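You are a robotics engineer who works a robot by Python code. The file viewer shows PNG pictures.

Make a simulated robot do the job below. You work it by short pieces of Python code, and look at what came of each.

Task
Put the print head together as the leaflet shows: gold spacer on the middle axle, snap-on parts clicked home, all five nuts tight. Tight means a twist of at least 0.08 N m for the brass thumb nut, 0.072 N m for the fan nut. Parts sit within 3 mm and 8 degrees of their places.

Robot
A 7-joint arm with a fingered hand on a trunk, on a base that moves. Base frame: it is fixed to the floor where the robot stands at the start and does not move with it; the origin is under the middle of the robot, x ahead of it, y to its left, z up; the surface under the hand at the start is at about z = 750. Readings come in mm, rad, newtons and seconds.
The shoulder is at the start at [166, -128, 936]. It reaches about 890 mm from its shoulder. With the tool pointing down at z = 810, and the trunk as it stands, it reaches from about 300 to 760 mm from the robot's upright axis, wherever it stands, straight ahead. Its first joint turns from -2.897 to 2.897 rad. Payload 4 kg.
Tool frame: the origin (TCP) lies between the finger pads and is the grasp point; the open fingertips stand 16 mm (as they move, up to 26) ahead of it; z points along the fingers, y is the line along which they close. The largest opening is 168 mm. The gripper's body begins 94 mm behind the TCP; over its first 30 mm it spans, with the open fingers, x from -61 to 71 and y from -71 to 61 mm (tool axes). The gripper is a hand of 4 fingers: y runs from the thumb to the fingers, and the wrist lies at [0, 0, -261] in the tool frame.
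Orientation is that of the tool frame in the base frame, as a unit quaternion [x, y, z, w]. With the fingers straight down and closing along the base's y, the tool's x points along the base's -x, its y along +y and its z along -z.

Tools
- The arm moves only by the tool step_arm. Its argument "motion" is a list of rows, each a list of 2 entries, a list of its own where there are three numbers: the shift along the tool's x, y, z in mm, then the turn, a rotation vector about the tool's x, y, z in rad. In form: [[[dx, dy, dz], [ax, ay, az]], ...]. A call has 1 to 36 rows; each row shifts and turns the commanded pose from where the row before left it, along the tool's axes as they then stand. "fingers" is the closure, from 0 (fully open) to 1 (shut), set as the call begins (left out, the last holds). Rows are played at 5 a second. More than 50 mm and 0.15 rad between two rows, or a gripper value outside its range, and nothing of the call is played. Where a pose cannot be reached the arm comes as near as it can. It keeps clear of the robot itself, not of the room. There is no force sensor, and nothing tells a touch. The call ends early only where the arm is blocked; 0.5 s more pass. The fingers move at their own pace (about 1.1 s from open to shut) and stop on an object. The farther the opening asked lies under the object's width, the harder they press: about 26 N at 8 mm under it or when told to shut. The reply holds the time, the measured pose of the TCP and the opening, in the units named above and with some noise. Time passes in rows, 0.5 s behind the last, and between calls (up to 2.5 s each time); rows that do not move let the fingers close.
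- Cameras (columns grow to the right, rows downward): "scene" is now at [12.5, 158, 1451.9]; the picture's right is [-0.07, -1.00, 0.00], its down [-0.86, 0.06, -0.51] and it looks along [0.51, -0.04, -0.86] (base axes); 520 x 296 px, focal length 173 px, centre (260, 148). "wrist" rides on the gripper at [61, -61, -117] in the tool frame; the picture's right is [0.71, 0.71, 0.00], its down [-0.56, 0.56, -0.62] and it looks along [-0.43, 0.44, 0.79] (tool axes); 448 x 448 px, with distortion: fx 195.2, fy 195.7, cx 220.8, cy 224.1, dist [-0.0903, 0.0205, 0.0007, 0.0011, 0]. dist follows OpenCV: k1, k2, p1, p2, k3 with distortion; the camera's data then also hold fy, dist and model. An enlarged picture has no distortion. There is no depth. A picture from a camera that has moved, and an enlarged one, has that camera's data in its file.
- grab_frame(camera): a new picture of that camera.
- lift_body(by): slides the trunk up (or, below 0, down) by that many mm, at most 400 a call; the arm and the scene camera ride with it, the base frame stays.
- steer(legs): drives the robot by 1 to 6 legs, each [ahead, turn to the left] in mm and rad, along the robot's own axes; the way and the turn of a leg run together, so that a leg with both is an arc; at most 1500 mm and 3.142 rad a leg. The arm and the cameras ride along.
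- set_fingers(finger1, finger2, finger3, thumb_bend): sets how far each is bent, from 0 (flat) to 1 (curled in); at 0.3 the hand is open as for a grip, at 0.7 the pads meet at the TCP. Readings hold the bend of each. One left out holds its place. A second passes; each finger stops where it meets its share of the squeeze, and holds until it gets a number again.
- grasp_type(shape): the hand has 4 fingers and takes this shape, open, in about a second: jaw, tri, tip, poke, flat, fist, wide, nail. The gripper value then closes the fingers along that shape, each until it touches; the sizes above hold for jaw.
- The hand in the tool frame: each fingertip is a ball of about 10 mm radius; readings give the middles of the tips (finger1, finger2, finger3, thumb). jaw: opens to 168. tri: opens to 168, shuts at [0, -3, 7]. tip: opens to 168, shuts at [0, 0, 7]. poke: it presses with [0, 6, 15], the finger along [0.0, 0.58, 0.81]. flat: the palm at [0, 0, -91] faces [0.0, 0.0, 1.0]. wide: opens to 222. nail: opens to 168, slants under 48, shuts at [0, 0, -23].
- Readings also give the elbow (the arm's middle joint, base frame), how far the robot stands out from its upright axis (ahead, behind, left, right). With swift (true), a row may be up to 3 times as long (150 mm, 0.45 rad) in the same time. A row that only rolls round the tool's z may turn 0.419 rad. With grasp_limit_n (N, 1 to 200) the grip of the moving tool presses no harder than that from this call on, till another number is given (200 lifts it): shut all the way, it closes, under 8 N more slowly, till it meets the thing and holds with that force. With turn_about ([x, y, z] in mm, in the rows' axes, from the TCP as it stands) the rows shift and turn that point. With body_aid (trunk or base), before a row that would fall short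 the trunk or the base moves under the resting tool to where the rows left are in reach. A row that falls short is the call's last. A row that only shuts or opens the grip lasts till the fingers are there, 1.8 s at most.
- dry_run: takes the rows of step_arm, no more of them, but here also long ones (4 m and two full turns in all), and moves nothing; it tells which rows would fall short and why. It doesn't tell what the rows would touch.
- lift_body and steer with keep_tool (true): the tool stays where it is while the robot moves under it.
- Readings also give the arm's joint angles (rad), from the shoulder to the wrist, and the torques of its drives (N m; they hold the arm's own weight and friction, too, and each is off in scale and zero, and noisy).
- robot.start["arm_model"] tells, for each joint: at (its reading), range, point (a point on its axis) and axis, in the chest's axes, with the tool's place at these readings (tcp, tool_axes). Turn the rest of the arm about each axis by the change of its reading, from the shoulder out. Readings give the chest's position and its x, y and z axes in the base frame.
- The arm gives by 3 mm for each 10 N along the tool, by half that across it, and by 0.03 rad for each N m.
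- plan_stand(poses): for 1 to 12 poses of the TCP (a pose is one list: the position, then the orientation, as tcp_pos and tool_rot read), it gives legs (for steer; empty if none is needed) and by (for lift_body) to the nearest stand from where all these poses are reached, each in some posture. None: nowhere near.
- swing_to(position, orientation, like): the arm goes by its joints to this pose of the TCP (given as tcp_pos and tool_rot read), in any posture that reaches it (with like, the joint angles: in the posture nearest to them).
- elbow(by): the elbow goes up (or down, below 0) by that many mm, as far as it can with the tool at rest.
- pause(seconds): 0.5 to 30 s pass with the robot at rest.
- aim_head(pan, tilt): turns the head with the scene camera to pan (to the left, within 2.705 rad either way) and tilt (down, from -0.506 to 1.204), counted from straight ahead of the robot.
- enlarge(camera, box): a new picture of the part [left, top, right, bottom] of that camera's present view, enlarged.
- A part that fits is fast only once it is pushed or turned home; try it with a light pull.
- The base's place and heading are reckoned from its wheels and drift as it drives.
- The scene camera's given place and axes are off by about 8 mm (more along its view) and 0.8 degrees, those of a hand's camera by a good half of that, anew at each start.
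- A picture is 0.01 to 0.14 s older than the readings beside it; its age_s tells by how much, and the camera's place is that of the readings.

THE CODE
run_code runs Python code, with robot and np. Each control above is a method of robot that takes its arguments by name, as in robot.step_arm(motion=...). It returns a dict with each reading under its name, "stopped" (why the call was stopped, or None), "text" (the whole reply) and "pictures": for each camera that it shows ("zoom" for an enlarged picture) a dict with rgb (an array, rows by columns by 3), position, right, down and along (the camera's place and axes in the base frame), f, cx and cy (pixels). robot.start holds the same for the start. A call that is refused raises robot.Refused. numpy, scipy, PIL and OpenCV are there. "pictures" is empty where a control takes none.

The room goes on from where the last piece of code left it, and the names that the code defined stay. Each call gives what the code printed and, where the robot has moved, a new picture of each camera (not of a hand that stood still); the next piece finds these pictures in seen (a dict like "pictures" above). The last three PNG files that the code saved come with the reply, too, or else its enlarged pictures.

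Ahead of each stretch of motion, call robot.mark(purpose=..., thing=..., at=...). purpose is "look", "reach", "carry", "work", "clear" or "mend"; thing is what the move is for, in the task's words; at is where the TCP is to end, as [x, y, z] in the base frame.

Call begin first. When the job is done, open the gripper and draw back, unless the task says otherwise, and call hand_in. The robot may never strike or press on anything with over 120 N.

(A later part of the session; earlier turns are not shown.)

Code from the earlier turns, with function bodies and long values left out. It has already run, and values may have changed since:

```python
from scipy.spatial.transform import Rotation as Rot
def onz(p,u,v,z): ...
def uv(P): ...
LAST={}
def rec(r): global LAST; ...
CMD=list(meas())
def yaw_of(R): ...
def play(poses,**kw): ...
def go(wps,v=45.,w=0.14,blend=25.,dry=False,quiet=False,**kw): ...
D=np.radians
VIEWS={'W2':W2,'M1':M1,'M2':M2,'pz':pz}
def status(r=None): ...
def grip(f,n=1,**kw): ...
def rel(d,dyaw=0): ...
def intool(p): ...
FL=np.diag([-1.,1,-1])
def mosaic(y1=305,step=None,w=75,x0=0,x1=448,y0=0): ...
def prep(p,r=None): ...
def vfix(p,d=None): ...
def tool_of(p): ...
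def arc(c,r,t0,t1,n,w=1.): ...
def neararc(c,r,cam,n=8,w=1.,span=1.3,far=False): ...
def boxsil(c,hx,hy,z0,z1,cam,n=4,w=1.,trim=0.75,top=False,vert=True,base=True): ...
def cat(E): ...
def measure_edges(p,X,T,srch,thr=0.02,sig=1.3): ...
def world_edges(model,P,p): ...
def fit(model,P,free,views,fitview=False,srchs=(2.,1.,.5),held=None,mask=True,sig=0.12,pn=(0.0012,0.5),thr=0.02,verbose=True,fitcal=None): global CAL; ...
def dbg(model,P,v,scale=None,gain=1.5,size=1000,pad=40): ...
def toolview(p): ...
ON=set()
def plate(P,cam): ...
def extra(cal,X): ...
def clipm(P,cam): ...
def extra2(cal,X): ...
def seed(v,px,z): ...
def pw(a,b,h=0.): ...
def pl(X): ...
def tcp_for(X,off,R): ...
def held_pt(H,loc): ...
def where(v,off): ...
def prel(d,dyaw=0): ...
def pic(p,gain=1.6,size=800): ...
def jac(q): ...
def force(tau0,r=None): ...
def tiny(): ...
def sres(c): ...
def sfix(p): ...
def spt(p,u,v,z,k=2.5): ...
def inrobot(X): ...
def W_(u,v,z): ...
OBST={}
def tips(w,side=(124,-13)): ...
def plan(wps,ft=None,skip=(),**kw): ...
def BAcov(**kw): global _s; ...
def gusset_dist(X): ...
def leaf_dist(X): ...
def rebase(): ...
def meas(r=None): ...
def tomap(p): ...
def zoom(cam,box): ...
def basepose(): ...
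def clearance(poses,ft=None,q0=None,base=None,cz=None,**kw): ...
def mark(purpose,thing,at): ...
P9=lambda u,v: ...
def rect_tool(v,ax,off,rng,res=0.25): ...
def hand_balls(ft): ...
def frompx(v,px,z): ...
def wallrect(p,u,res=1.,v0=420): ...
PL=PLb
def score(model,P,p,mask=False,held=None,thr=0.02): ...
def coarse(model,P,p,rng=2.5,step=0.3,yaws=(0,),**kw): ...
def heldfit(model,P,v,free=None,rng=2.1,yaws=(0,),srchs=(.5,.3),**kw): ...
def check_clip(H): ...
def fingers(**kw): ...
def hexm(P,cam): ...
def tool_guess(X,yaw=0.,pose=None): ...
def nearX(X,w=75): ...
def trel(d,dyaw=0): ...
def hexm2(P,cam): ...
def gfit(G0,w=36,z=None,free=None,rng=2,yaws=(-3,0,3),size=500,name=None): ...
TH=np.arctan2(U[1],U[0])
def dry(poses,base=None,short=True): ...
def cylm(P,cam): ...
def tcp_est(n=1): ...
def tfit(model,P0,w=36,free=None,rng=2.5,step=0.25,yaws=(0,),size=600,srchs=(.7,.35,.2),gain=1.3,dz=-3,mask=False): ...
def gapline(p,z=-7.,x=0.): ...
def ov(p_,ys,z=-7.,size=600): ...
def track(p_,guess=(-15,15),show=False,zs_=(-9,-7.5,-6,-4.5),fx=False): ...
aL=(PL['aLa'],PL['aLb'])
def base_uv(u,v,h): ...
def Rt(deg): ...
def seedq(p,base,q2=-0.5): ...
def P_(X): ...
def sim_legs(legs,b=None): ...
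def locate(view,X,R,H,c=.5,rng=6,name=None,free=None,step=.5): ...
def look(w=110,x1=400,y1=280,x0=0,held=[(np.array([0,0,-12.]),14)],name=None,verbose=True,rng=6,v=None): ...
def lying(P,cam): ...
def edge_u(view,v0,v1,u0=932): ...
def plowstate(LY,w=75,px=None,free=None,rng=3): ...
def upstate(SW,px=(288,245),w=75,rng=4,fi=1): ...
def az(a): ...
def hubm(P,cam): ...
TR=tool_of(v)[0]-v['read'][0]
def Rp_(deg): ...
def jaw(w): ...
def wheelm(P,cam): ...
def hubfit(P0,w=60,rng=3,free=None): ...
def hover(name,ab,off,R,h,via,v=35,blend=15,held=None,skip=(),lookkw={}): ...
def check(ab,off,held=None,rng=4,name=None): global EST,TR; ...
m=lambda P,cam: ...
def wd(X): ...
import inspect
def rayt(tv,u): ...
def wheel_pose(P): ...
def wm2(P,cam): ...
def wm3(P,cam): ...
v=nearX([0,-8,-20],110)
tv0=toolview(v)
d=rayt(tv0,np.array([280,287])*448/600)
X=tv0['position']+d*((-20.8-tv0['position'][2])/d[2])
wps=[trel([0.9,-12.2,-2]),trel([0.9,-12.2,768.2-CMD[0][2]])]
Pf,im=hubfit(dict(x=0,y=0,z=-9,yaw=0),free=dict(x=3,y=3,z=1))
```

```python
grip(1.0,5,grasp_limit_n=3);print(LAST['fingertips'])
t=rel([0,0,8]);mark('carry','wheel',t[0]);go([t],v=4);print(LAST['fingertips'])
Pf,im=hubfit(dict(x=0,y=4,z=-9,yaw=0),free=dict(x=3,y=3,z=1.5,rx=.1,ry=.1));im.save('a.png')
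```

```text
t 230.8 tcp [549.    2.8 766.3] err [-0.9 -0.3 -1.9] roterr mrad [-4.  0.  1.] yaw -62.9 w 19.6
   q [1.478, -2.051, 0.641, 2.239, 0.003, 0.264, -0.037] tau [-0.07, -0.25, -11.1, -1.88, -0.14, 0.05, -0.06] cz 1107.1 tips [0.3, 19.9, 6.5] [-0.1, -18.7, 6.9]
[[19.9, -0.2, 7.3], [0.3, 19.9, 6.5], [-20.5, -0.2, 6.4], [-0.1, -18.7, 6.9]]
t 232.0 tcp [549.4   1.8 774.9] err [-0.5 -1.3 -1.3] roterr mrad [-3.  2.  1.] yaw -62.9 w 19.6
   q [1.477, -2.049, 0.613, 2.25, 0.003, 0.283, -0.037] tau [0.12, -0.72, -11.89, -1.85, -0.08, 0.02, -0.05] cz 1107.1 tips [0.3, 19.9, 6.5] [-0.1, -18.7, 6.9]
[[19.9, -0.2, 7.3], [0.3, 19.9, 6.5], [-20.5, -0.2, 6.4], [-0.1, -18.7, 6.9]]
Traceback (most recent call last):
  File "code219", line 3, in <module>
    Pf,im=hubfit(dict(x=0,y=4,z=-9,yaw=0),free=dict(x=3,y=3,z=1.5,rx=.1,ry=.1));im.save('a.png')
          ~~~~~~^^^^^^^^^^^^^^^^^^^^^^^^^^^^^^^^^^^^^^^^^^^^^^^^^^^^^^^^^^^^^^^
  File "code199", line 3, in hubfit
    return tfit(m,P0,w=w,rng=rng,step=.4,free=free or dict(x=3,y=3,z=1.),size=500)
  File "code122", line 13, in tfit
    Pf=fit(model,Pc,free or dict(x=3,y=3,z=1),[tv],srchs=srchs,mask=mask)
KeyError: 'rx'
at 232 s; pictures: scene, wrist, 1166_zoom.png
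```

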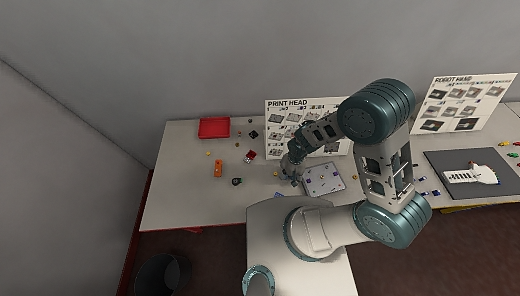

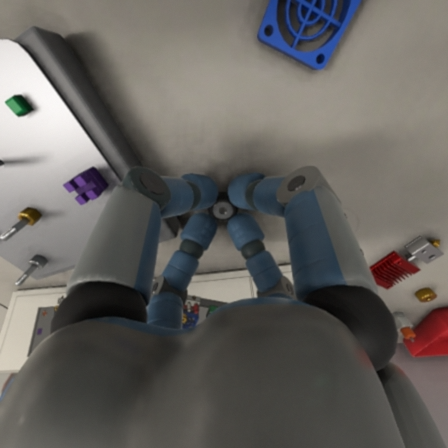

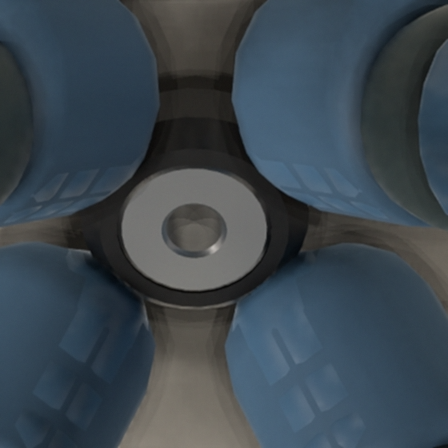

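```python
def wm4(P,cam):
    return [arc((0,0,0),7.57,0,2*np.pi,40),neararc((0,0,0),9.7,cam,n=6,span=.3,far=True),neararc((0,0,0),9.7,cam,n=6,span=.3)]
def wheelfit(P0,tilt=True,rng=3):
    P0=dict(dict(yaw=0,rx=0,ry=0),**P0)
    return tfit(wm4,P0,w=74,rng=rng,step=.4,free=dict(x=3,y=3,z=1.5,rx=.05,ry=.05) if tilt else dict(x=3,y=3,z=1.5),size=500)
for k in range(3):
    Pf,im=wheelfit(dict(x=0,y=1,z=-8.6),tilt=k>0)
im.save('a.png')
```

```text
view 0 edges 51/52 inl 51 mad 0.041
   x=0.87(0.16) y=0.31(0.16) z=-7.89(0.33)
  view 0 edges 50/52 inl 50 mad 0.040
   x=1.16(0.26) y=0.61(0.27) z=-8.53(0.56) rx=1.12(0.65) ry=-0.04(0.67)
  view 0 edges 51/52 inl 51 mad 0.038
   x=1.15(0.25) y=0.60(0.26) z=-8.50(0.55) rx=1.13(0.65) ry=0.02(0.65)
at 232 s; pictures: a.png
```

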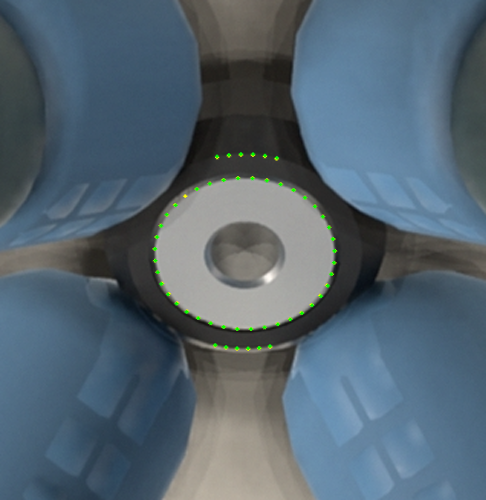

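```python
off=np.array([1.1,0.7,-18.6]);R=CMD[1].copy()
EST=np.array([-0.5,2.3,-0.3])
pg=tcp_for(pw(*aL,34.3),off,R)-EST
wps=[(np.r_[CMD[0][:2]*.8+pg[:2]*.2,pg[2]+6],R),(pg+[0,0,10],R),(pg,R)]
w_,q_=plan(wps,ft=LAST['fingertips'],blend=10)
mark('carry','wheel',pg);go(wps,v=25,blend=10)
```

```text
clear {'ik': (-0.0, 13), 'arm-leaf': (177.9, 0), 'hand-leaf': (69.9, 0), 'wall': (347.2, 12), 'table': (11.3, 0), 'aL': (9.6, 13)} q [ 1.63 -1.86  0.39  2.34 -0.    0.41 -0.38]
t 234.0 tcp [539.2 -94.7 826.4] err [ 2.  -1.8 -0.7] roterr mrad [-3.  2.  1.] yaw -62.9 w 19.6
   q [1.587, -1.819, 0.377, 2.365, 0.002, 0.401, -0.379] tau [-0.12, -0.74, -9.92, -2.54, 0.03, -0.09, -0.06] cz 1107.1 tips [0.3, 19.9, 6.5] [-0.1, -18.7, 6.9]
at 234 s; pictures: scene, wrist
```

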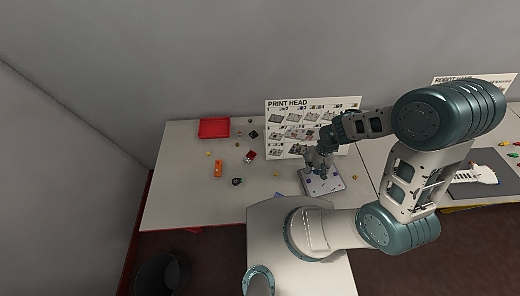

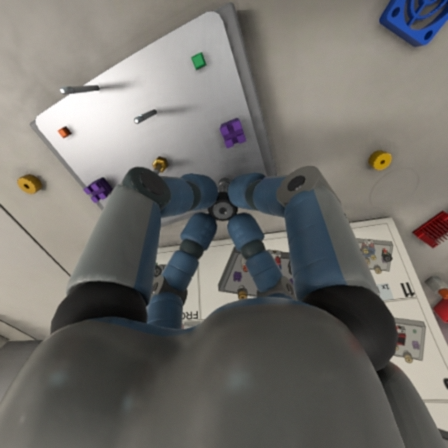

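```python
Pf,im=wheelfit(dict(x=1,y=.5,z=-8.5));im.save('a.png')
v,d=check(aL,off)
dbg(plate,PL,v,size=900).save('b.png')
```

```text
view 0 edges 51/52 inl 51 mad 0.029
   x=1.43(0.24) y=0.91(0.24) z=-9.08(0.51) rx=1.15(0.62) ry=-0.35(0.61)
  view 0 edges 143/194 inl 134 mad 0.032 d [ 2.  -1.5  1.4] [ 2.6  -1.55 -1.81] sd [0.24 0.18 0.19]
  tool in plate [38.83 44.45 53.56] tilt mrad [-3.6 -2.7] yaw -66.32 true-read [-2.3  3.2  1.1] true-CMD [-0.3  1.4  0.4]
part rel target [ 0.11 -0.99 34.96]
at 234 s; pictures: a.png, b.png
```

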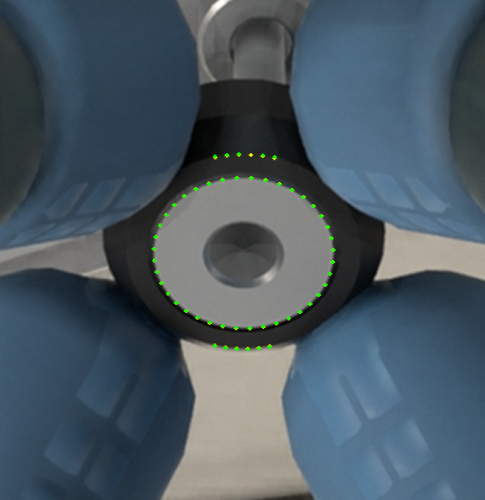

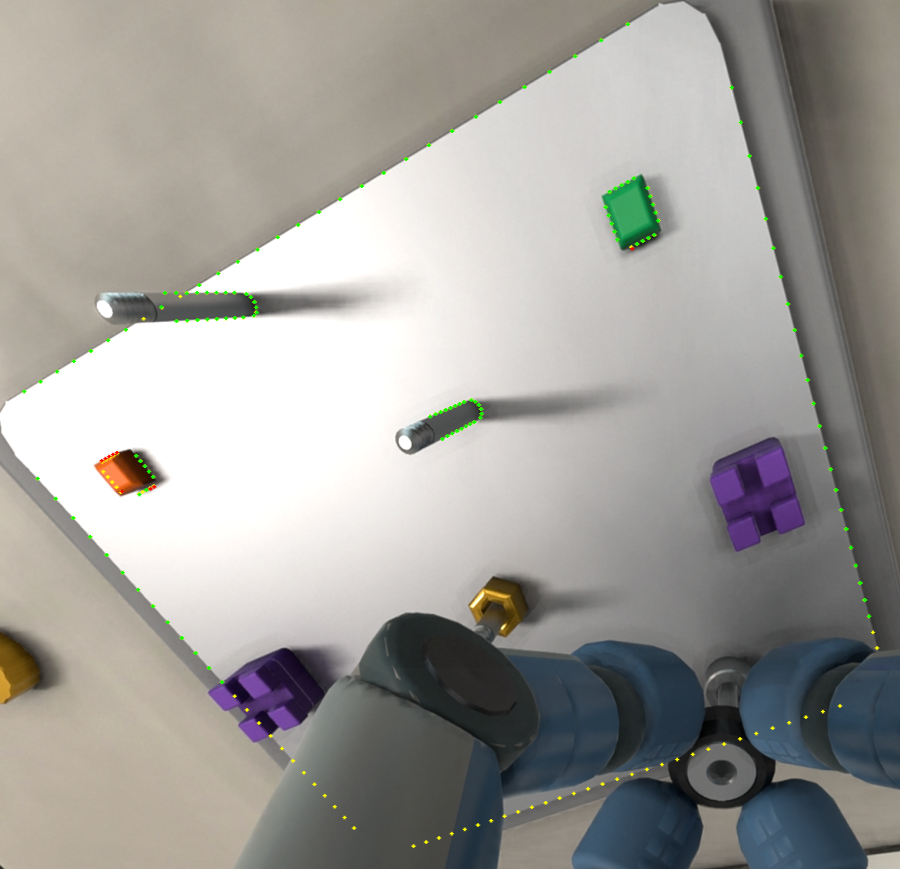

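```python
off=np.array([1.3,0.9,-19.0])
d=where(v,off)-[*aL,0];print(d)
t=prel([-d[0],-d[1],32.2-d[2]]);mark('carry','wheel',t[0]);go([t],v=1.2)
```

```text
[ 0.374 -1.092 34.555]
t 234.9 tcp [536.9 -93.3 825. ] err [ 0.2 -1.5  0.3] roterr mrad [-3.  2.  1.] yaw -62.9 w 19.6
   q [1.587, -1.822, 0.384, 2.368, 0.003, 0.391, -0.374] tau [0.62, -0.34, -10.09, -2.16, -0.12, -0.12, -0.06] cz 1107.1 tips [0.3, 19.9, 6.5] [-0.1, -18.7, 6.9]
at 235 s; pictures: scene, wrist
```

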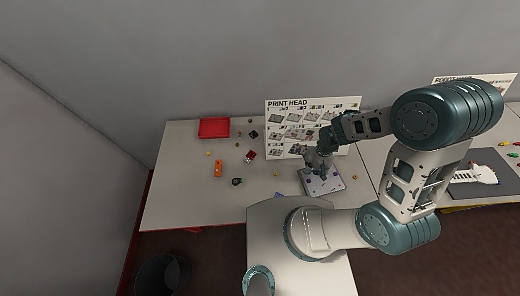

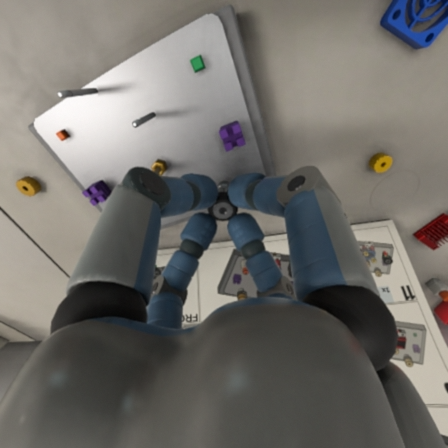

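```python
Pf,im=wheelfit(dict(x=1,y=.5,z=-8.5));im.save('a.png')
v,d=check(aL,off)
```

```text
view 0 edges 51/52 inl 51 mad 0.027
   x=1.42(0.24) y=0.90(0.24) z=-9.07(0.51) rx=1.13(0.61) ry=-0.32(0.61)
  view 0 edges 142/194 inl 135 mad 0.033 d [ 1.6 -1.9  0.8] [ 2.46 -2.24 -1.39] sd [0.23 0.18 0.19]
  tool in plate [37.46 45.58 51.02] tilt mrad [-3.7 -3.8] yaw -66.33 true-read [-1.4  2.9 -0.1] true-CMD [-1.3  1.4  0.2]
part rel target [-1.    0.02 32.02]
at 235 s; pictures: a.png
```

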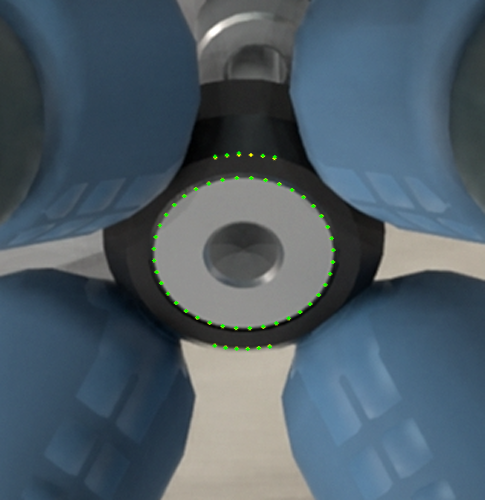

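```python
t=prel([1.0,0,0]);go([t],v=2)
```

```text
t 235.4 tcp [537.2 -92.6 823.8] err [-0.5 -0.8 -0.9] roterr mrad [-3.  2.  1.] yaw -62.9 w 19.6
   q [1.585, -1.826, 0.384, 2.37, 0.003, 0.389, -0.37] tau [-0.07, -0.6, -10.0, -2.82, -0.04, -0.04, -0.05] cz 1107.1 tips [0.3, 19.9, 6.5] [-0.1, -18.7, 6.9]
at 235 s; pictures: scene, wrist
```

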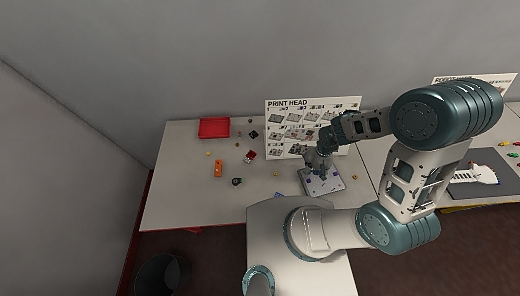

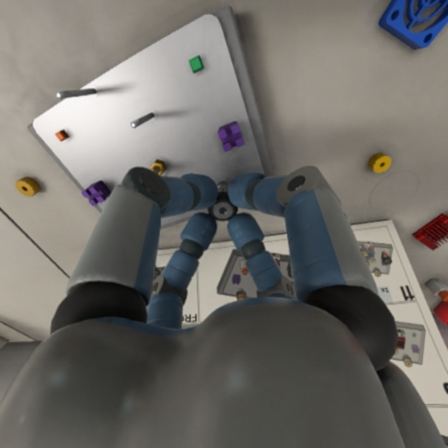

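```python
v,d=check(aL,off)
r=robot.grab_frame(camera='wrist');print(r['text'])
```

```text
view 0 edges 143/194 inl 136 mad 0.029 d [ 1.6 -2.1  1.5] [ 2.41 -1.41 -1.3 ] sd [0.23 0.18 0.19]
  tool in plate [37.54 46.5  50.93] tilt mrad [-3.4 -3.7] yaw -66.35 true-read [-1.7  3.1  1. ] true-CMD [-2.2  2.2  0.1]
part rel target [-0.91  0.94 31.93]
taken
at 235 s; pictures: 1212_zoom.png, 1213_zoom.png, 1214_zoom.png
```

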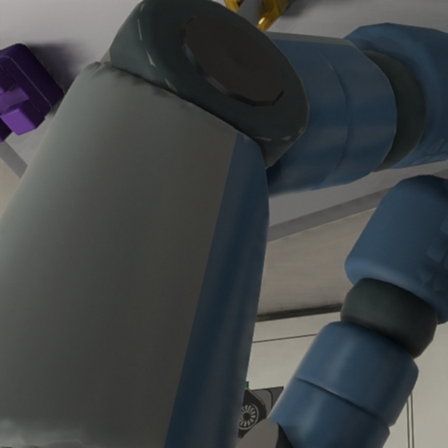

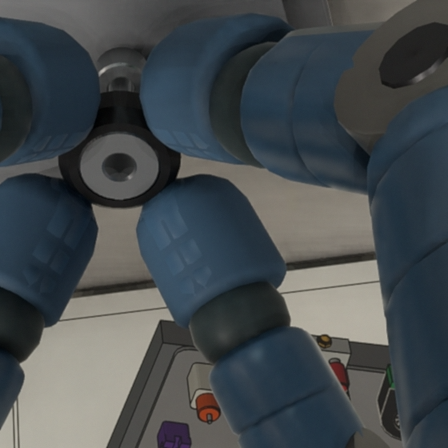

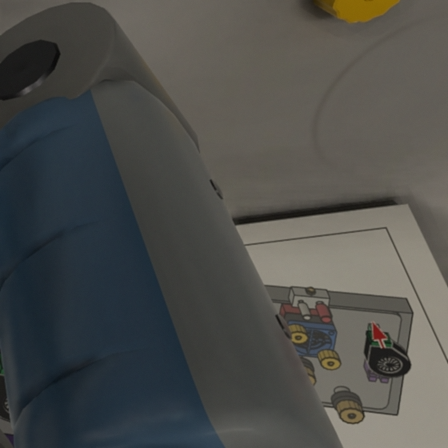

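```python
def chk(ab,off,held=None):
    global EST,TR
    v=look(rng=2,held=held or [(np.array(off)+[0,0,5],13)],verbose=False);t=tool_of(v)[0];EST=t-CMD[0];TR=t-v['read'][0]
    d=where(v,off)-[*ab,0];print('rel',d.round(2),'true-CMD',EST.round(1));return v,d
for k in range(3):
    r=rec(robot.pause(seconds=0.5));print(r['time_s'],r['joint angles'],r['joint torques'])
    v,d=chk(aL,off)
tiny() if False else None
pic(v,1,200).save('a.png')
```

```text
235.9 [1.585, -1.824, 0.384, 2.37, 0.003, 0.389, -0.37] [0.14, -0.5, -9.82, -2.54, -0.07, -0.03, -0.03]
rel [-0.89  0.88 31.94] true-CMD [-2.2  2.2  0.1]
236.4 [1.585, -1.824, 0.384, 2.37, 0.003, 0.389, -0.37] [0.26, -0.37, -10.05, -2.59, -0.06, -0.04, -0.04]
rel [-0.88  0.88 31.92] true-CMD [-2.2  2.2  0.1]
236.9 [1.585, -1.824, 0.384, 2.37, 0.003, 0.389, -0.372] [0.12, -0.5, -10.06, -2.6, -0.04, -0.09, -0.05]
rel [-0.88  0.88 31.94] true-CMD [-2.2  2.2  0.1]
at 237 s; pictures: scene, wrist, a.png
```

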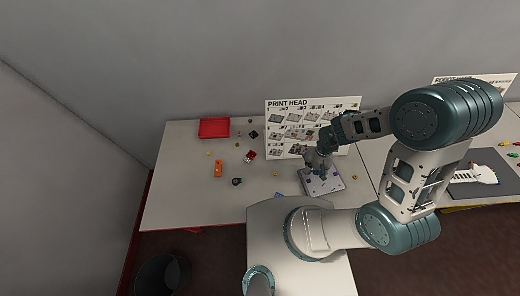

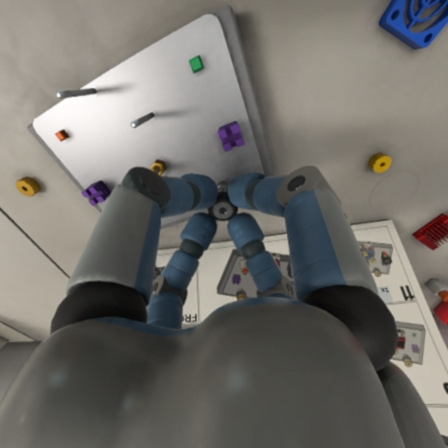

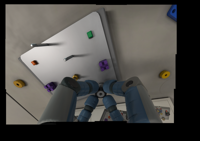

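```python
EST=np.array([-1.15,1.9,0.1])
def aim(ab,off,h,R=None):
    R=CMD[1].copy() if R is None else R
    return tcp_for(pw(*ab,h),off,R)-EST,R
# true tool is tilted a little against the command: use the measured orientation for the offset
Rtrue=tool_of(v)[1]
def aim(ab,off,h): return tcp_for(pw(*ab,h),off,Rtrue)-EST,CMD[1].copy()
poses=[aim(aL,off,h) for h in [31.6,31.2,30.8,30.4,30,29.5,29,28.5,28]]
print(poses[0][0]-CMD[0])
mark('carry','wheel',poses[-1][0]);status(play(poses))
Pf,im=wheelfit(dict(x=1,y=.5,z=-8.5));im.save('a.png')
E0=EST.copy();v,d=chk(aL,off);EST=E0
```

```text
[-0.123 -0.563 -0.344]
t 239.0 tcp [537.3 -93.5 820.4] err [-0.3 -1.2 -0.4] roterr mrad [-3.  2.  1.] yaw -62.9 w 19.7
   q [1.583, -1.819, 0.4, 2.367, 0.003, 0.375, -0.374] tau [-0.09, -0.53, -9.41, -2.36, 0.04, 0.11, -0.04] cz 1107.0 tips [-0.2, 20.0, 5.5] [-0.1, -18.7, 6.9]
  view 0 edges 52/52 inl 52 mad 0.029
   x=1.41(0.24) y=0.98(0.24) z=-8.95(0.51) rx=2.42(0.64) ry=-0.33(0.63)
rel [ 0.05 -0.01 27.81] true-CMD [-1.1  1.9 -0.1]
at 239 s; pictures: scene, wrist, a.png
```

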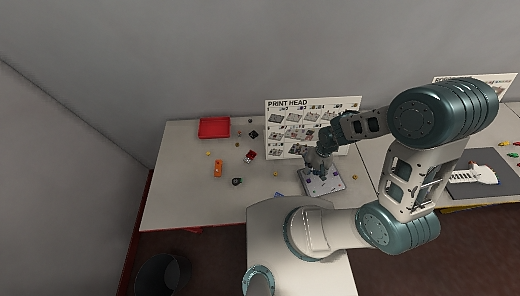

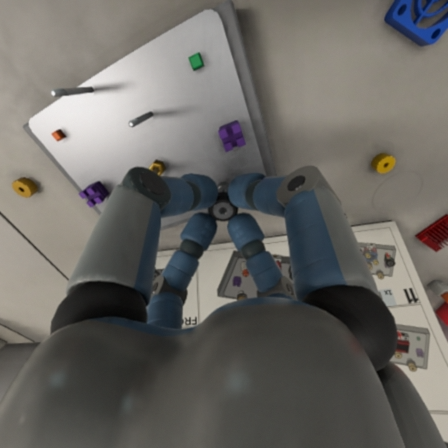

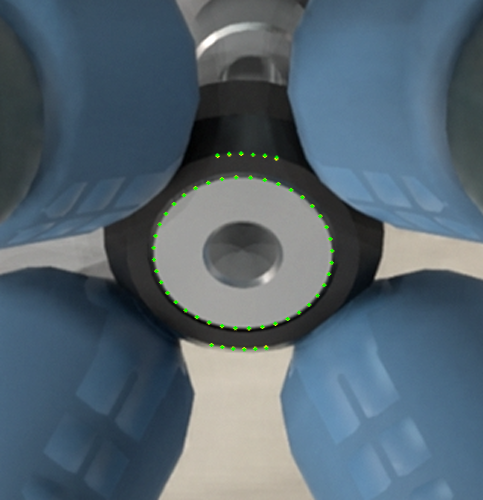

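```python
t=aim(aL,off,9.3)
plan([t],ft=LAST['fingertips'],skip=('aL',))
mark('carry','wheel',t[0]);go([t],v=3)
Pf,im=wheelfit(dict(x=1,y=.5,z=-8.5));im.save('a.png')
E0=EST.copy();v,d=chk(aL,off);EST=E0
print(where(v,[Pf['x'],Pf['y'],Pf['z']]))
```

```text
clear {'ik': (-0.0, 3), 'arm-leaf': (187.4, 3), 'hand-leaf': (78.6, 3), 'wall': (346.0, 0), 'table': (32.7, 3), 'plate': (8.8, 3)} q [ 1.58 -1.82  0.47  2.36 -0.    0.31 -0.37]
t 240.9 tcp [537.9 -93.3 800.7] err [ 0.3 -1.  -1.4] roterr mrad [-3.  2.  1.] yaw -62.9 w 19.9
   q [1.593, -1.827, 0.469, 2.351, 0.002, 0.321, -0.379] tau [0.99, 0.14, -9.74, -0.81, 0.38, 0.33, -0.08] cz 1104.9 tips [0.3, 20.3, 6.8] [-0.3, -19.0, 5.3]
  view 0 edges 44/52 inl 41 mad 0.030
   x=1.16(0.25) y=1.17(0.27) z=-7.98(0.54) rx=1.39(0.71) ry=0.09(0.70)
rel [-0.08 -0.11  8.57] true-CMD [-1.2  1.8 -0.6]
[39.882 44.811 19.58 ]
at 241 s; pictures: scene, wrist, a.png
```

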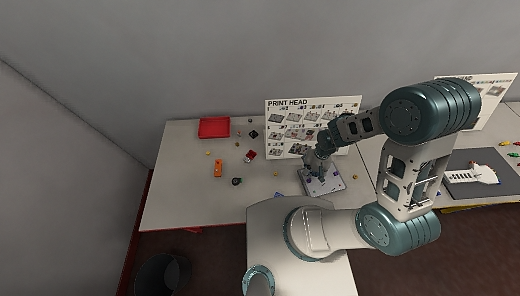

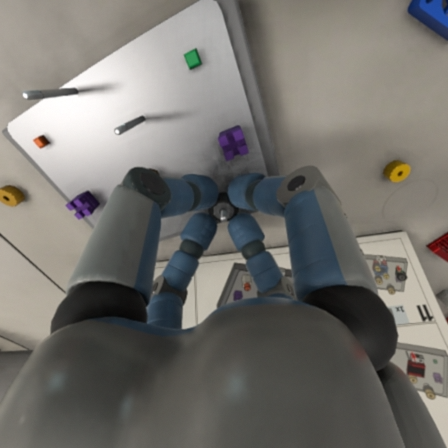

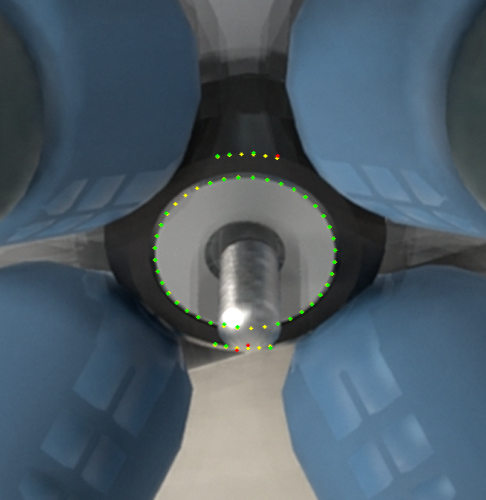

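```python
print(OBST.keys() if isinstance(OBST,dict) else OBST)
print(np.degrees(TH),uv(CMD[0]),np.degrees(yaw_of(CMD[1])-TH))
for yw in (-135,-125,-45):
    R=Rt(yw)
    wps=[rel([0,0,40]),(W_(560,130,880),Rt((yw-55)/2)),(W_(700,290,890),R),(W_(850,275,860),R),(W_(884,253,815),R),(W_(887,253,768),R)]
    print(yw);w_,q_=plan(wps,ft=jaw(40),skip=('aL',))
```

```text
dict_keys(['aM', 'aL', 'aR', 'sB', 'sF', 'cL', 'fwheel', 'probe', 'fan', 'brass1', 'sink', 'block', 'heater', 'therm', 'holder', 'blower', 'ynut2', 'guard', 'brass2', 'ynut1', 'brass3', 'wheel3', 'cracked', 'tray0', 'tray1', 'tray2', 'tray3', 'tray4', 'tray5', 'tray6', 'tray7', 'tray8', 'trayf0', 'trayf1', 'trayf2', 'trayf3', 'trayf4', 'trayf5', 'trayf6', 'trayf7', 'trayf8', 'cR'])
-7.960758908831375 [545.237 -16.968 802.106] -55.0
-135
clear {'ik': (-0.0, 57), 'arm-leaf': (20.8, 57), 'hand-leaf': (28.6, 29), 'wall': (6.8, 57), 'table': (-1.5, 57), 'cL': (8.3, 0), 'fwheel': (4.0, 57)} q [ 0.52 -1.02  1.28  0.84 -0.    1.03  1.28]
-125
clear {'ik': (-0.0, 56), 'arm-leaf': (21.3, 56), 'hand-leaf': (30.6, 27), 'wall': (0.3, 56), 'table': (-1.5, 56), 'cL': (8.3, 0), 'fwheel': (3.9, 56)} q [ 0.52 -1.01  1.27  0.85 -0.    1.02  1.11]
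-45
clear {'ik': (-0.0, 55), 'arm-leaf': (24.6, 55), 'hand-leaf': (28.6, 29), 'wall': (6.8, 55), 'table': (-1.5, 55), 'cL': (8.3, 0), 'fwheel': (4.0, 55)} q [ 0.48 -0.97  1.24  0.91 -0.    0.99 -0.3 ]
at 241 s; pictures: none, as the robot has not moved
```

```python
ON.add('wL') if isinstance(ON,set) else None
mark('clear','wheel',CMD[0]+[0,0,35]);grip(1-38/168,1)
R=Rt(-45)
wps=[rel([0,0,45]),(W_(560,130,880),R),(W_(700,290,890),R),(W_(840,272,860),R),(W_(875,255,810),R)]
w_,q_=plan(wps,ft=jaw(38),skip=('aL',))
mark('reach','wheel',wps[-1][0]);go(wps,v=45)
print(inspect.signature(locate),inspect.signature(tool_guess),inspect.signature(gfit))
print(LAST['elbow'] if 'elbow' in LAST else LAST.keys())
```

```text
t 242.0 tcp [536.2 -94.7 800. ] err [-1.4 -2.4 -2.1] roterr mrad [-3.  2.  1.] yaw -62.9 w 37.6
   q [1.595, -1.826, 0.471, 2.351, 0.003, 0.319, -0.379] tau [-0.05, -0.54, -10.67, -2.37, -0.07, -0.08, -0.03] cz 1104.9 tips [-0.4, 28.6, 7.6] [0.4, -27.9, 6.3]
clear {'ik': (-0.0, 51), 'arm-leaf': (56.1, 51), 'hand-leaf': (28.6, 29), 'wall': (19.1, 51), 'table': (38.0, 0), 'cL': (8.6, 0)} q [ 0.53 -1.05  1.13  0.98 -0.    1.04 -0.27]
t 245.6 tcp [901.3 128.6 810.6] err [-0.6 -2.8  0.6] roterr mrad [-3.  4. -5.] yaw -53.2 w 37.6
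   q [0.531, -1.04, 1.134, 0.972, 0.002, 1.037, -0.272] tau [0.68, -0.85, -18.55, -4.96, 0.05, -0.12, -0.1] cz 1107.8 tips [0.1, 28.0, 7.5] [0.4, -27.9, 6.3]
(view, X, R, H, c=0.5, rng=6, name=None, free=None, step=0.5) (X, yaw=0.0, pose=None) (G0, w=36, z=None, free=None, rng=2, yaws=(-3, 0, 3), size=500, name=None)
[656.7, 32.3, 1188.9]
at 246 s; pictures: scene, wrist
```

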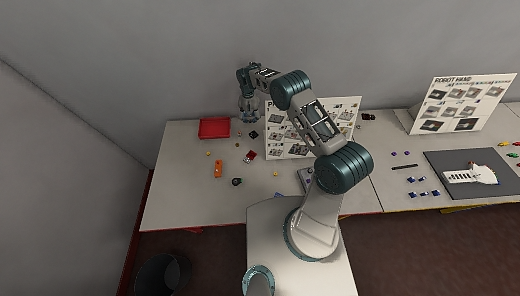

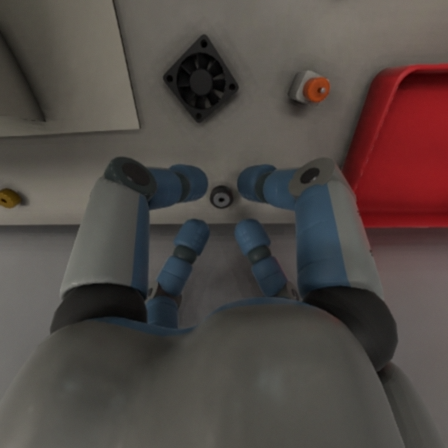

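```python
VIEWS['far']=vF=mosaic(w=75,x0=0,x1=448,y1=240)
s=intool(robot.start['pictures']['wrist'])
def px2tool(u,z):
    s=intool(robot.start['pictures']['wrist']);return onz(s,u,z)
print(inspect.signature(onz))
zt=-(tcp_est()[2]-767.3)-8.9
try: X=onz(s,221.5,199.5,zt)
except Exception as e: X=onz(s,(221.5,199.5),zt)
print(X)
Pf,im=hubfit(dict(x=X[0],y=X[1],z=X[2],yaw=0),w=50);im.save('a.png')
p,R_=meas();Xw=tcp_est()+R_@FL@np.array([Pf['x'],Pf['y'],Pf['z']]);print(Xw,uv(Xw))
pic(vF,1.8,1400).save('b.png')
```

```text
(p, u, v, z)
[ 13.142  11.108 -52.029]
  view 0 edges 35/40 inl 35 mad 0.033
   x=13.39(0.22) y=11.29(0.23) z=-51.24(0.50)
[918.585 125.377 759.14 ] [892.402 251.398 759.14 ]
at 246 s; pictures: a.png, b.png
```

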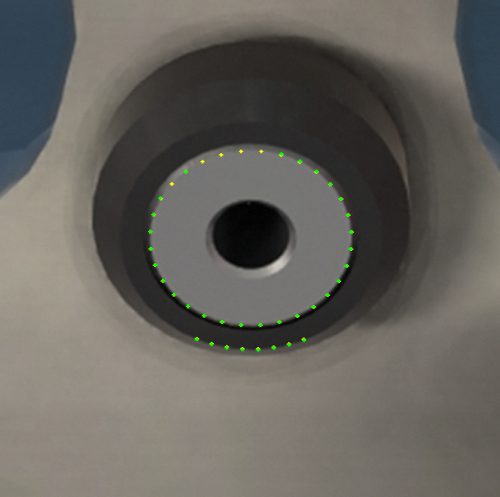

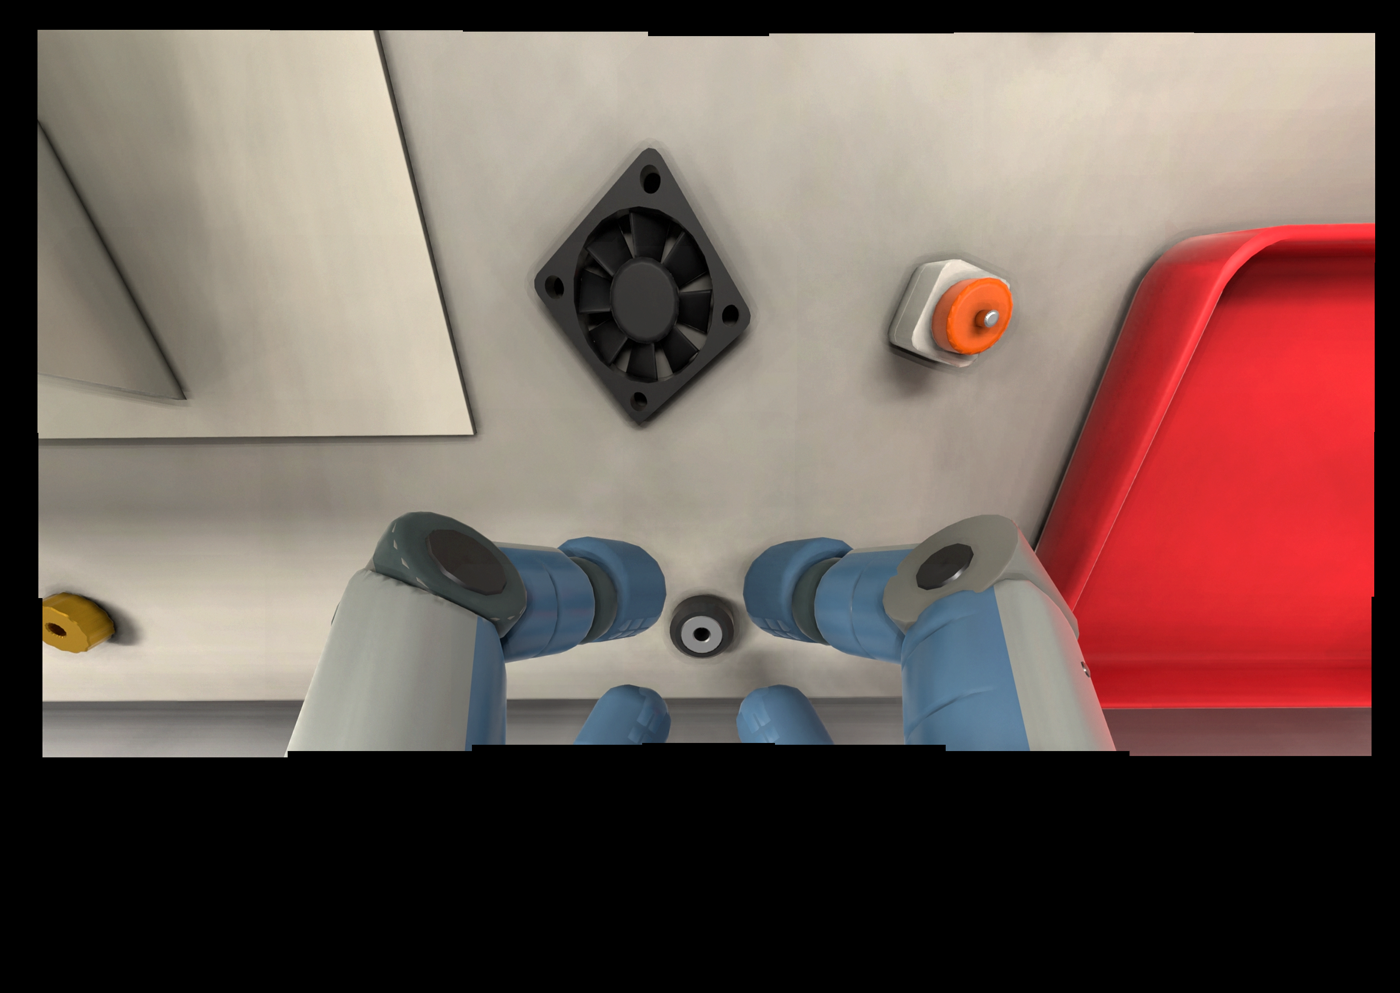

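```python
pF=vfix(prep(vF)) if 'd' not in vF else vfix(vF)
print(vF.keys(),vF['rgb'].shape)
sc=vF['rgb'].shape[1]/1400
for u_ in [(150,701),(400,700),(700,699),(880,698)]:
    print(uv(onz(vF,u_[0]*sc,u_[1]*sc,750)))
print(uv(onz(vF,702*sc,634*sc,760.2)), uv(onz(vF,56*sc,630*sc,762)))
```

```text
dict_keys(['position', 'right', 'down', 'along', 'rgb', 'f', 'cx', 'cy', 'read', 'ft', 'raw', 'given']) (2200, 3100, 3)
[931.07   10.454 750.   ]
[930.286 120.037 750.   ]
[929.467 249.494 750.   ]
[928.768 326.113 750.   ]
[891.438 250.515 760.2  ] [888.794  13.394 762.   ]
at 246 s; pictures: none, as the robot has not moved
```

```python
def lean(R,deg,azd):
    """tip the top of the hand towards table azimuth azd"""
    e=np.array([np.cos(TH+D(azd)),np.sin(TH+D(azd)),0]);return Rot.from_rotvec(np.cross([0,0,1.],e)*D(deg)).as_matrix()@R
eu=np.array([np.cos(TH),np.sin(TH),0]);ev=np.array([-np.sin(TH),np.cos(TH),0])
Rl=lean(Rt(-45),2.5,180)
Xc=CMD[0]+R_@FL@np.array([Pf['x'],Pf['y'],Pf['z']])   # wheel top in command terms
print(Xc,uv(Xc))
pg=Xc-3.5*eu+[0,0,9.4]
wps=[(pg+[0,0,24]-2*eu,Rl),(pg+[0,0,13],Rl)]
plan(wps,ft=jaw(34),blend=8)
mark('reach','wheel',pg);go(wps,v=14,blend=8,fingers=1-35/168)
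Pf,im=hubfit(dict(x=2.5,y=2.5,z=-22.4,yaw=0),w=60,rng=3.5);im.save('a.png');print(LAST['fingertips'])
```

```text
[918.798 127.257 758.711] [892.352 253.289 758.711]
clear {'ik': (-0.0, 4), 'arm-leaf': (34.9, 4), 'hand-leaf': (55.5, 0), 'wall': (7.8, 4), 'table': (10.8, 4), 'fwheel': (6.2, 4)} q [ 0.52 -1.03  1.2   0.95  0.04  0.95 -0.31]
t 247.1 tcp [915.  126.2 779.9] err [-0.3 -1.5 -1.2] roterr mrad [-6.  5. -3.] yaw -53.1 w 35.8
   q [0.531, -1.044, 1.216, 0.927, 0.044, 0.965, -0.304] tau [0.47, -0.87, -19.47, -5.23, -0.01, -0.2, -0.05] cz 1107.8 tips [0.3, 26.9, 5.6] [0.0, -26.9, 5.9]
  view 0 edges 40/40 inl 36 mad 0.049
   x=2.44(0.21) y=1.73(0.22) z=-21.36(0.45)
[[26.5, 0.3, 6.3], [0.3, 26.9, 5.6], [-27.1, -0.4, 6.5], [0.0, -26.9, 5.9]]
at 247 s; pictures: scene, wrist, a.png
```

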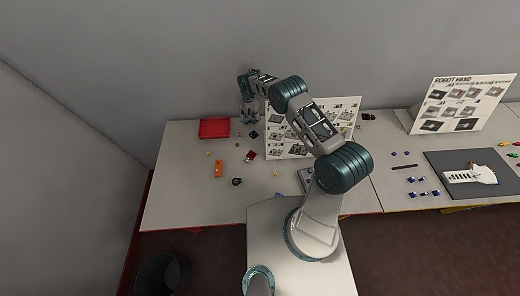

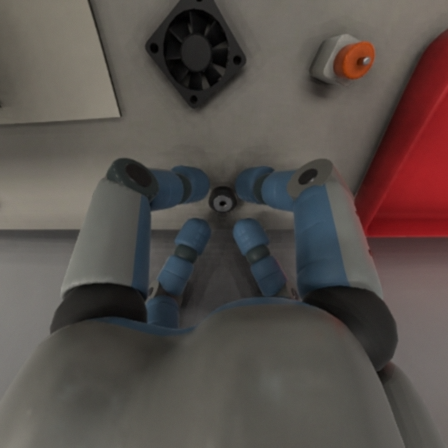

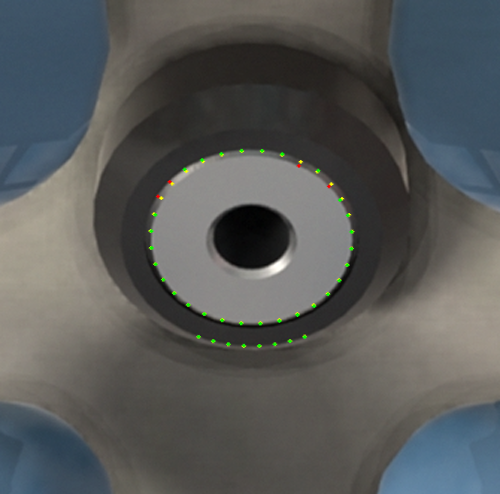

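```python
def arel(d): return (CMD[0]+CMD[1]@FL@np.array(d,float),CMD[1].copy())
t=arel([0.9,0.3,-12.2]);go([t],v=5)
Pf,im=hubfit(dict(x=1.5,y=1.5,z=-9.2,yaw=0),w=60,rng=2.5);im.save('a.png');print(LAST['fingertips'])
```

```text
t 248.4 tcp [916.1 126.  768. ] err [-0.5 -1.1 -1. ] roterr mrad [-3.  3. -3.] yaw -53.1 w 35.9
   q [0.518, -1.026, 1.244, 0.918, 0.04, 0.946, -0.305] tau [-0.06, -0.26, -17.78, -4.87, -0.06, -0.18, -0.03] cz 1107.9 tips [0.3, 26.9, 5.6] [0.0, -26.9, 5.9]
  view 0 edges 39/40 inl 37 mad 0.044
   x=1.29(0.20) y=1.42(0.21) z=-8.83(0.40)
[[26.2, 0.2, 5.7], [0.3, 26.9, 5.6], [-26.6, 0.0, 7.9], [0.0, -26.9, 5.9]]
at 248 s; pictures: scene, wrist, a.png
```

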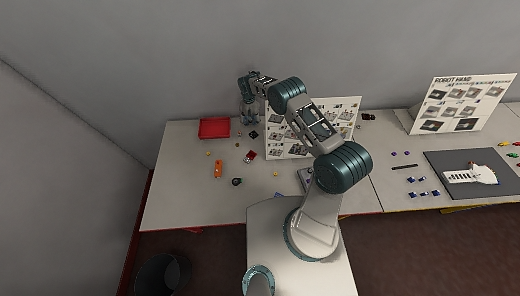

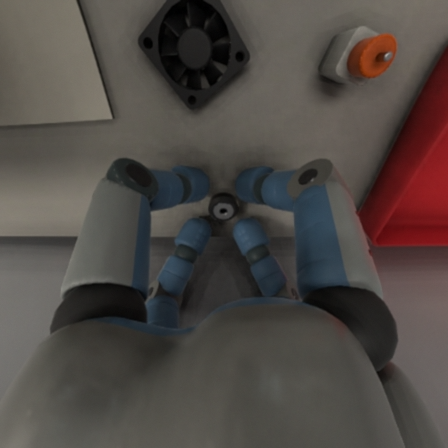

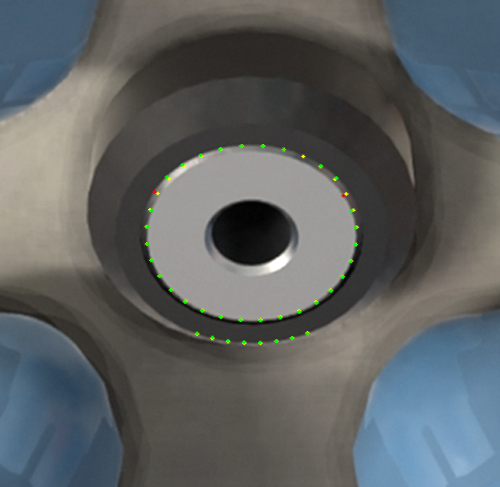

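```python
grip(1.0,5,grasp_limit_n=3);print(LAST['fingertips'])
t=rel(np.array([0,0,10])-3*eu);mark('carry','wheel',t[0]);go([t],v=4);print(LAST['fingertips'])
for k in range(2): Pf,im=wheelfit(dict(x=1.3,y=1.5,z=-8.8))
im.save('a.png')
```

```text
t 249.8 tcp [916.  126.  767.8] err [-0.6 -1.1 -1.2] roterr mrad [-5.  4. -3.] yaw -53.1 w 21.4
   q [0.517, -1.025, 1.244, 0.918, 0.042, 0.948, -0.305] tau [-0.05, -0.33, -18.06, -5.21, 0.13, -0.27, -0.05] cz 1107.8 tips [0.3, 19.9, 5.8] [-0.5, -19.1, 5.6]
[[20.1, 0.5, 5.8], [0.3, 19.9, 5.8], [-19.6, -0.4, 7.1], [-0.5, -19.1, 5.6]]
t 251.0 tcp [914.1 125.9 776.7] err [ 0.4 -1.6 -2.3] roterr mrad [-7.  3. -3.] yaw -53.1 w 21.4
   q [0.531, -1.044, 1.216, 0.937, 0.044, 0.955, -0.302] tau [-0.32, -0.18, -18.75, -5.64, -0.03, -0.07, -0.09] cz 1107.8 tips [0.3, 19.9, 5.8] [-0.5, -19.1, 5.6]
[[20.1, 0.5, 5.8], [0.3, 19.9, 5.8], [-19.6, -0.4, 7.1], [-0.5, -19.1, 5.6]]
  view 0 edges 49/52 inl 45 mad 0.059
   x=0.03(0.29) y=-0.39(0.31) z=-7.79(0.64) rx=1.43(0.70) ry=3.25(0.68)
  view 0 edges 50/52 inl 45 mad 0.059
   x=0.00(0.29) y=-0.42(0.31) z=-7.72(0.64) rx=1.32(0.70) ry=3.33(0.67)
at 251 s; pictures: scene, wrist, a.png
```

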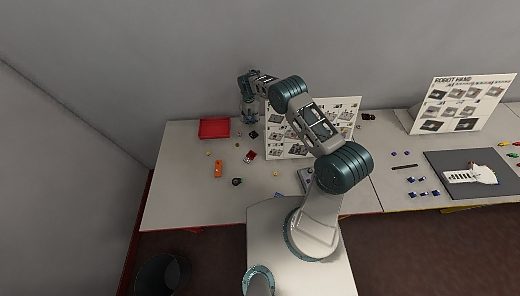

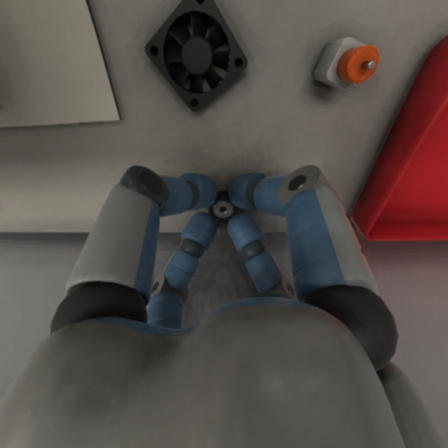

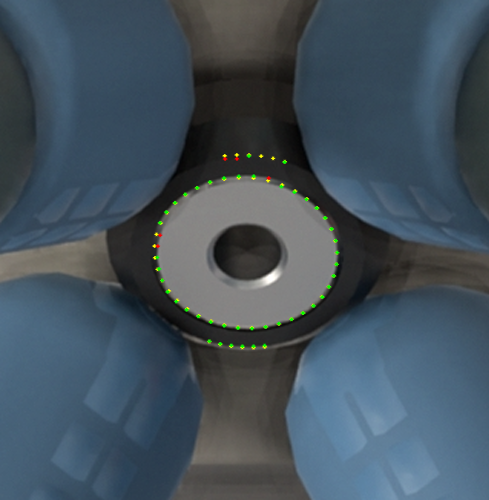

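```python
aM=(0.,0.)
off=np.array([0.2,0.1,-18.5]);R=lean(Rt(-50),2.0,180)
EST=np.array([-1.15,1.9,0.1])
pg=tcp_for(pw(*aM,35),off,R)-EST
wps=[(W_(868,258,815),CMD[1].copy()),(W_(820,275,850),R),(W_(690,275,865),R),(W_(560,100,860),R),(pg+[0,0,18],R),(pg,R)]
w_,q_=plan(wps,ft=LAST['fingertips'],blend=25,skip=('fwheel',))
assert w_['hand-leaf'][0]>8
mark('carry','wheel',pg);go(wps,v=32,blend=25)
OBST.pop('fwheel')
for k in range(2): Pf,im=wheelfit(dict(x=0.2,y=0,z=-8.2))
im.save('a.png')
v,d=check(aM,off)
```

```text
clear {'ik': (-0.0, 54), 'arm-leaf': (35.4, 0), 'hand-leaf': (21.1, 22), 'wall': (15.3, 0), 'table': (14.6, 0)} q [ 1.74 -1.77  0.33  2.45  0.    0.32 -0.66]
t 255.8 tcp [ 500.3 -140.5  826.4] err [-0.6 -0.8 -0.9] roterr mrad [-4.  3. -1.] yaw -58.0 w 21.6
   q [1.829, -1.854, 0.367, 2.395, 0.005, 0.346, -0.675] tau [-0.11, -0.66, -10.08, -2.46, 0.07, -0.07, 0.01] cz 1108.5 tips [0.3, 19.9, 5.8] [-0.5, -19.1, 5.6]
  view 0 edges 50/52 inl 50 mad 0.019
   x=0.85(0.24) y=0.74(0.25) z=-9.33(0.52) rx=-1.71(0.56) ry=1.91(0.56)
  view 0 edges 49/52 inl 49 mad 0.019
   x=0.84(0.24) y=0.73(0.25) z=-9.31(0.52) rx=-1.69(0.57) ry=1.94(0.57)
  view 0 edges 130/194 inl 126 mad 0.027 d [1.2 0.7 0.8] [ 2.21 -1.58 -1.13] sd [0.16 0.28 0.14]
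  tool in plate [-1.56 -0.11 52.66] tilt mrad [31.  -9.4] yaw -61.21 true-read [-1.2  2.3  0.2] true-CMD [-1.9  1.5 -0.7]
part rel target [-0.8  -0.41 34.18]
at 256 s; pictures: scene, wrist, a.png
```

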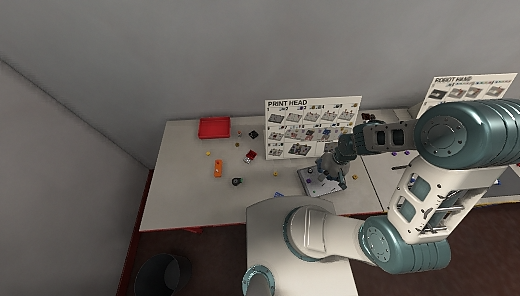

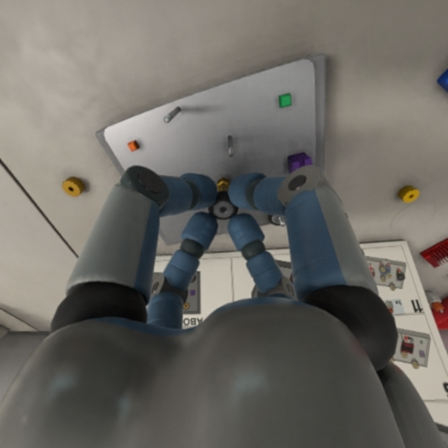

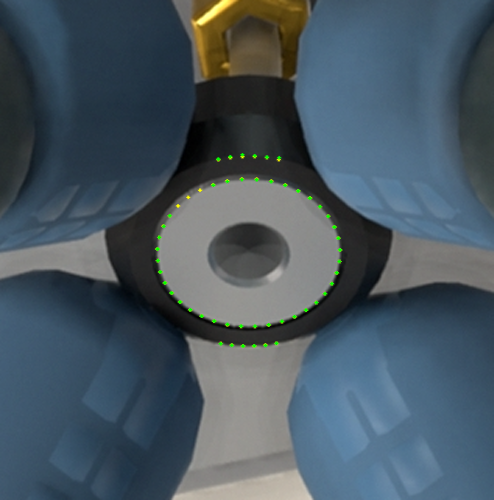

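```python
def mouth(Pf,H):
    n=Rot.from_rotvec([Pf.get('rx',0),Pf.get('ry',0),0]).apply([0,0,1.]);return np.array([Pf['x'],Pf['y'],Pf['z']])-H*n
off=mouth(Pf,10.2)+[-.1,-.1,.2];print(off)
ES=[np.array([-1.15,1.9,0.1]),tool_of(v)[0]-CMD[0]];EST=np.mean(ES,0);Rtrue=tool_of(v)[1]
def sample(ab,off,held=None):
    global EST,Rtrue
    v,d=chk(ab,off,held);ES.append(EST.copy());EST=np.mean(ES,0);Rtrue=tool_of(v)[1];print('mean',EST.round(2),len(ES));return v,d
go([aim(aM,off,32.3)],v=1.5)
v,d=sample(aM,off)
pic(v,1,100).save('a.png')
```

```text
[  0.392   0.329 -19.3  ]
t 256.5 tcp [ 500.  -140.2  825.9] err [-1.  -0.8  0.1] roterr mrad [-3. -0.  1.] yaw -57.9 w 21.6
   q [1.836, -1.861, 0.36, 2.391, 0.005, 0.354, -0.675] tau [0.19, -0.43, -9.48, -2.89, -0.05, -0.16, -0.03] cz 1104.3 tips [0.3, 19.9, 5.8] [-0.5, -19.1, 5.6]
rel [-0.65 -0.25 32.81] true-CMD [-2.2  1.4  0.2]
mean [-1.73  1.61 -0.14] 3
at 257 s; pictures: scene, wrist, a.png
```

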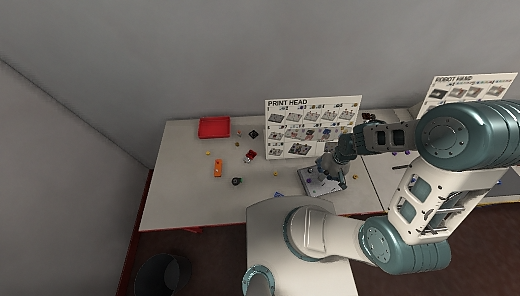

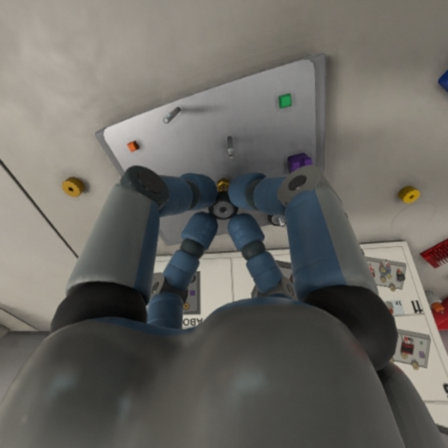

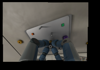

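```python
EST=np.array([-1.85,1.55,-0.15])
status(play([aim(aM,off,h) for h in [32,31.4,30.8,30.3,29.8,29.2,28.6,28]]))
Pf,im=wheelfit(dict(x=.8,y=.7,z=-9.3));im.save('a.png')
v,d=sample(aM,off)
```

```text
t 258.3 tcp [ 502.8 -140.9  821.3] err [ 1.4 -1.6 -0. ] roterr mrad [-5.  1. -2.] yaw -58.0 w 21.6
   q [1.831, -1.859, 0.38, 2.388, 0.005, 0.339, -0.672] tau [-0.14, -0.4, -9.71, -2.9, -0.03, -0.16, -0.04] cz 1104.4 tips [0.3, 19.9, 5.8] [-0.5, -19.1, 5.6]
  view 0 edges 48/52 inl 48 mad 0.013
   x=0.98(0.24) y=0.82(0.25) z=-9.61(0.52) rx=-1.71(0.56) ry=1.86(0.56)
rel [ 0.91  0.09 27.99] true-CMD [-0.9  1.7 -0.2]
mean [-1.53  1.63 -0.15] 4
at 258 s; pictures: scene, wrist, a.png
```

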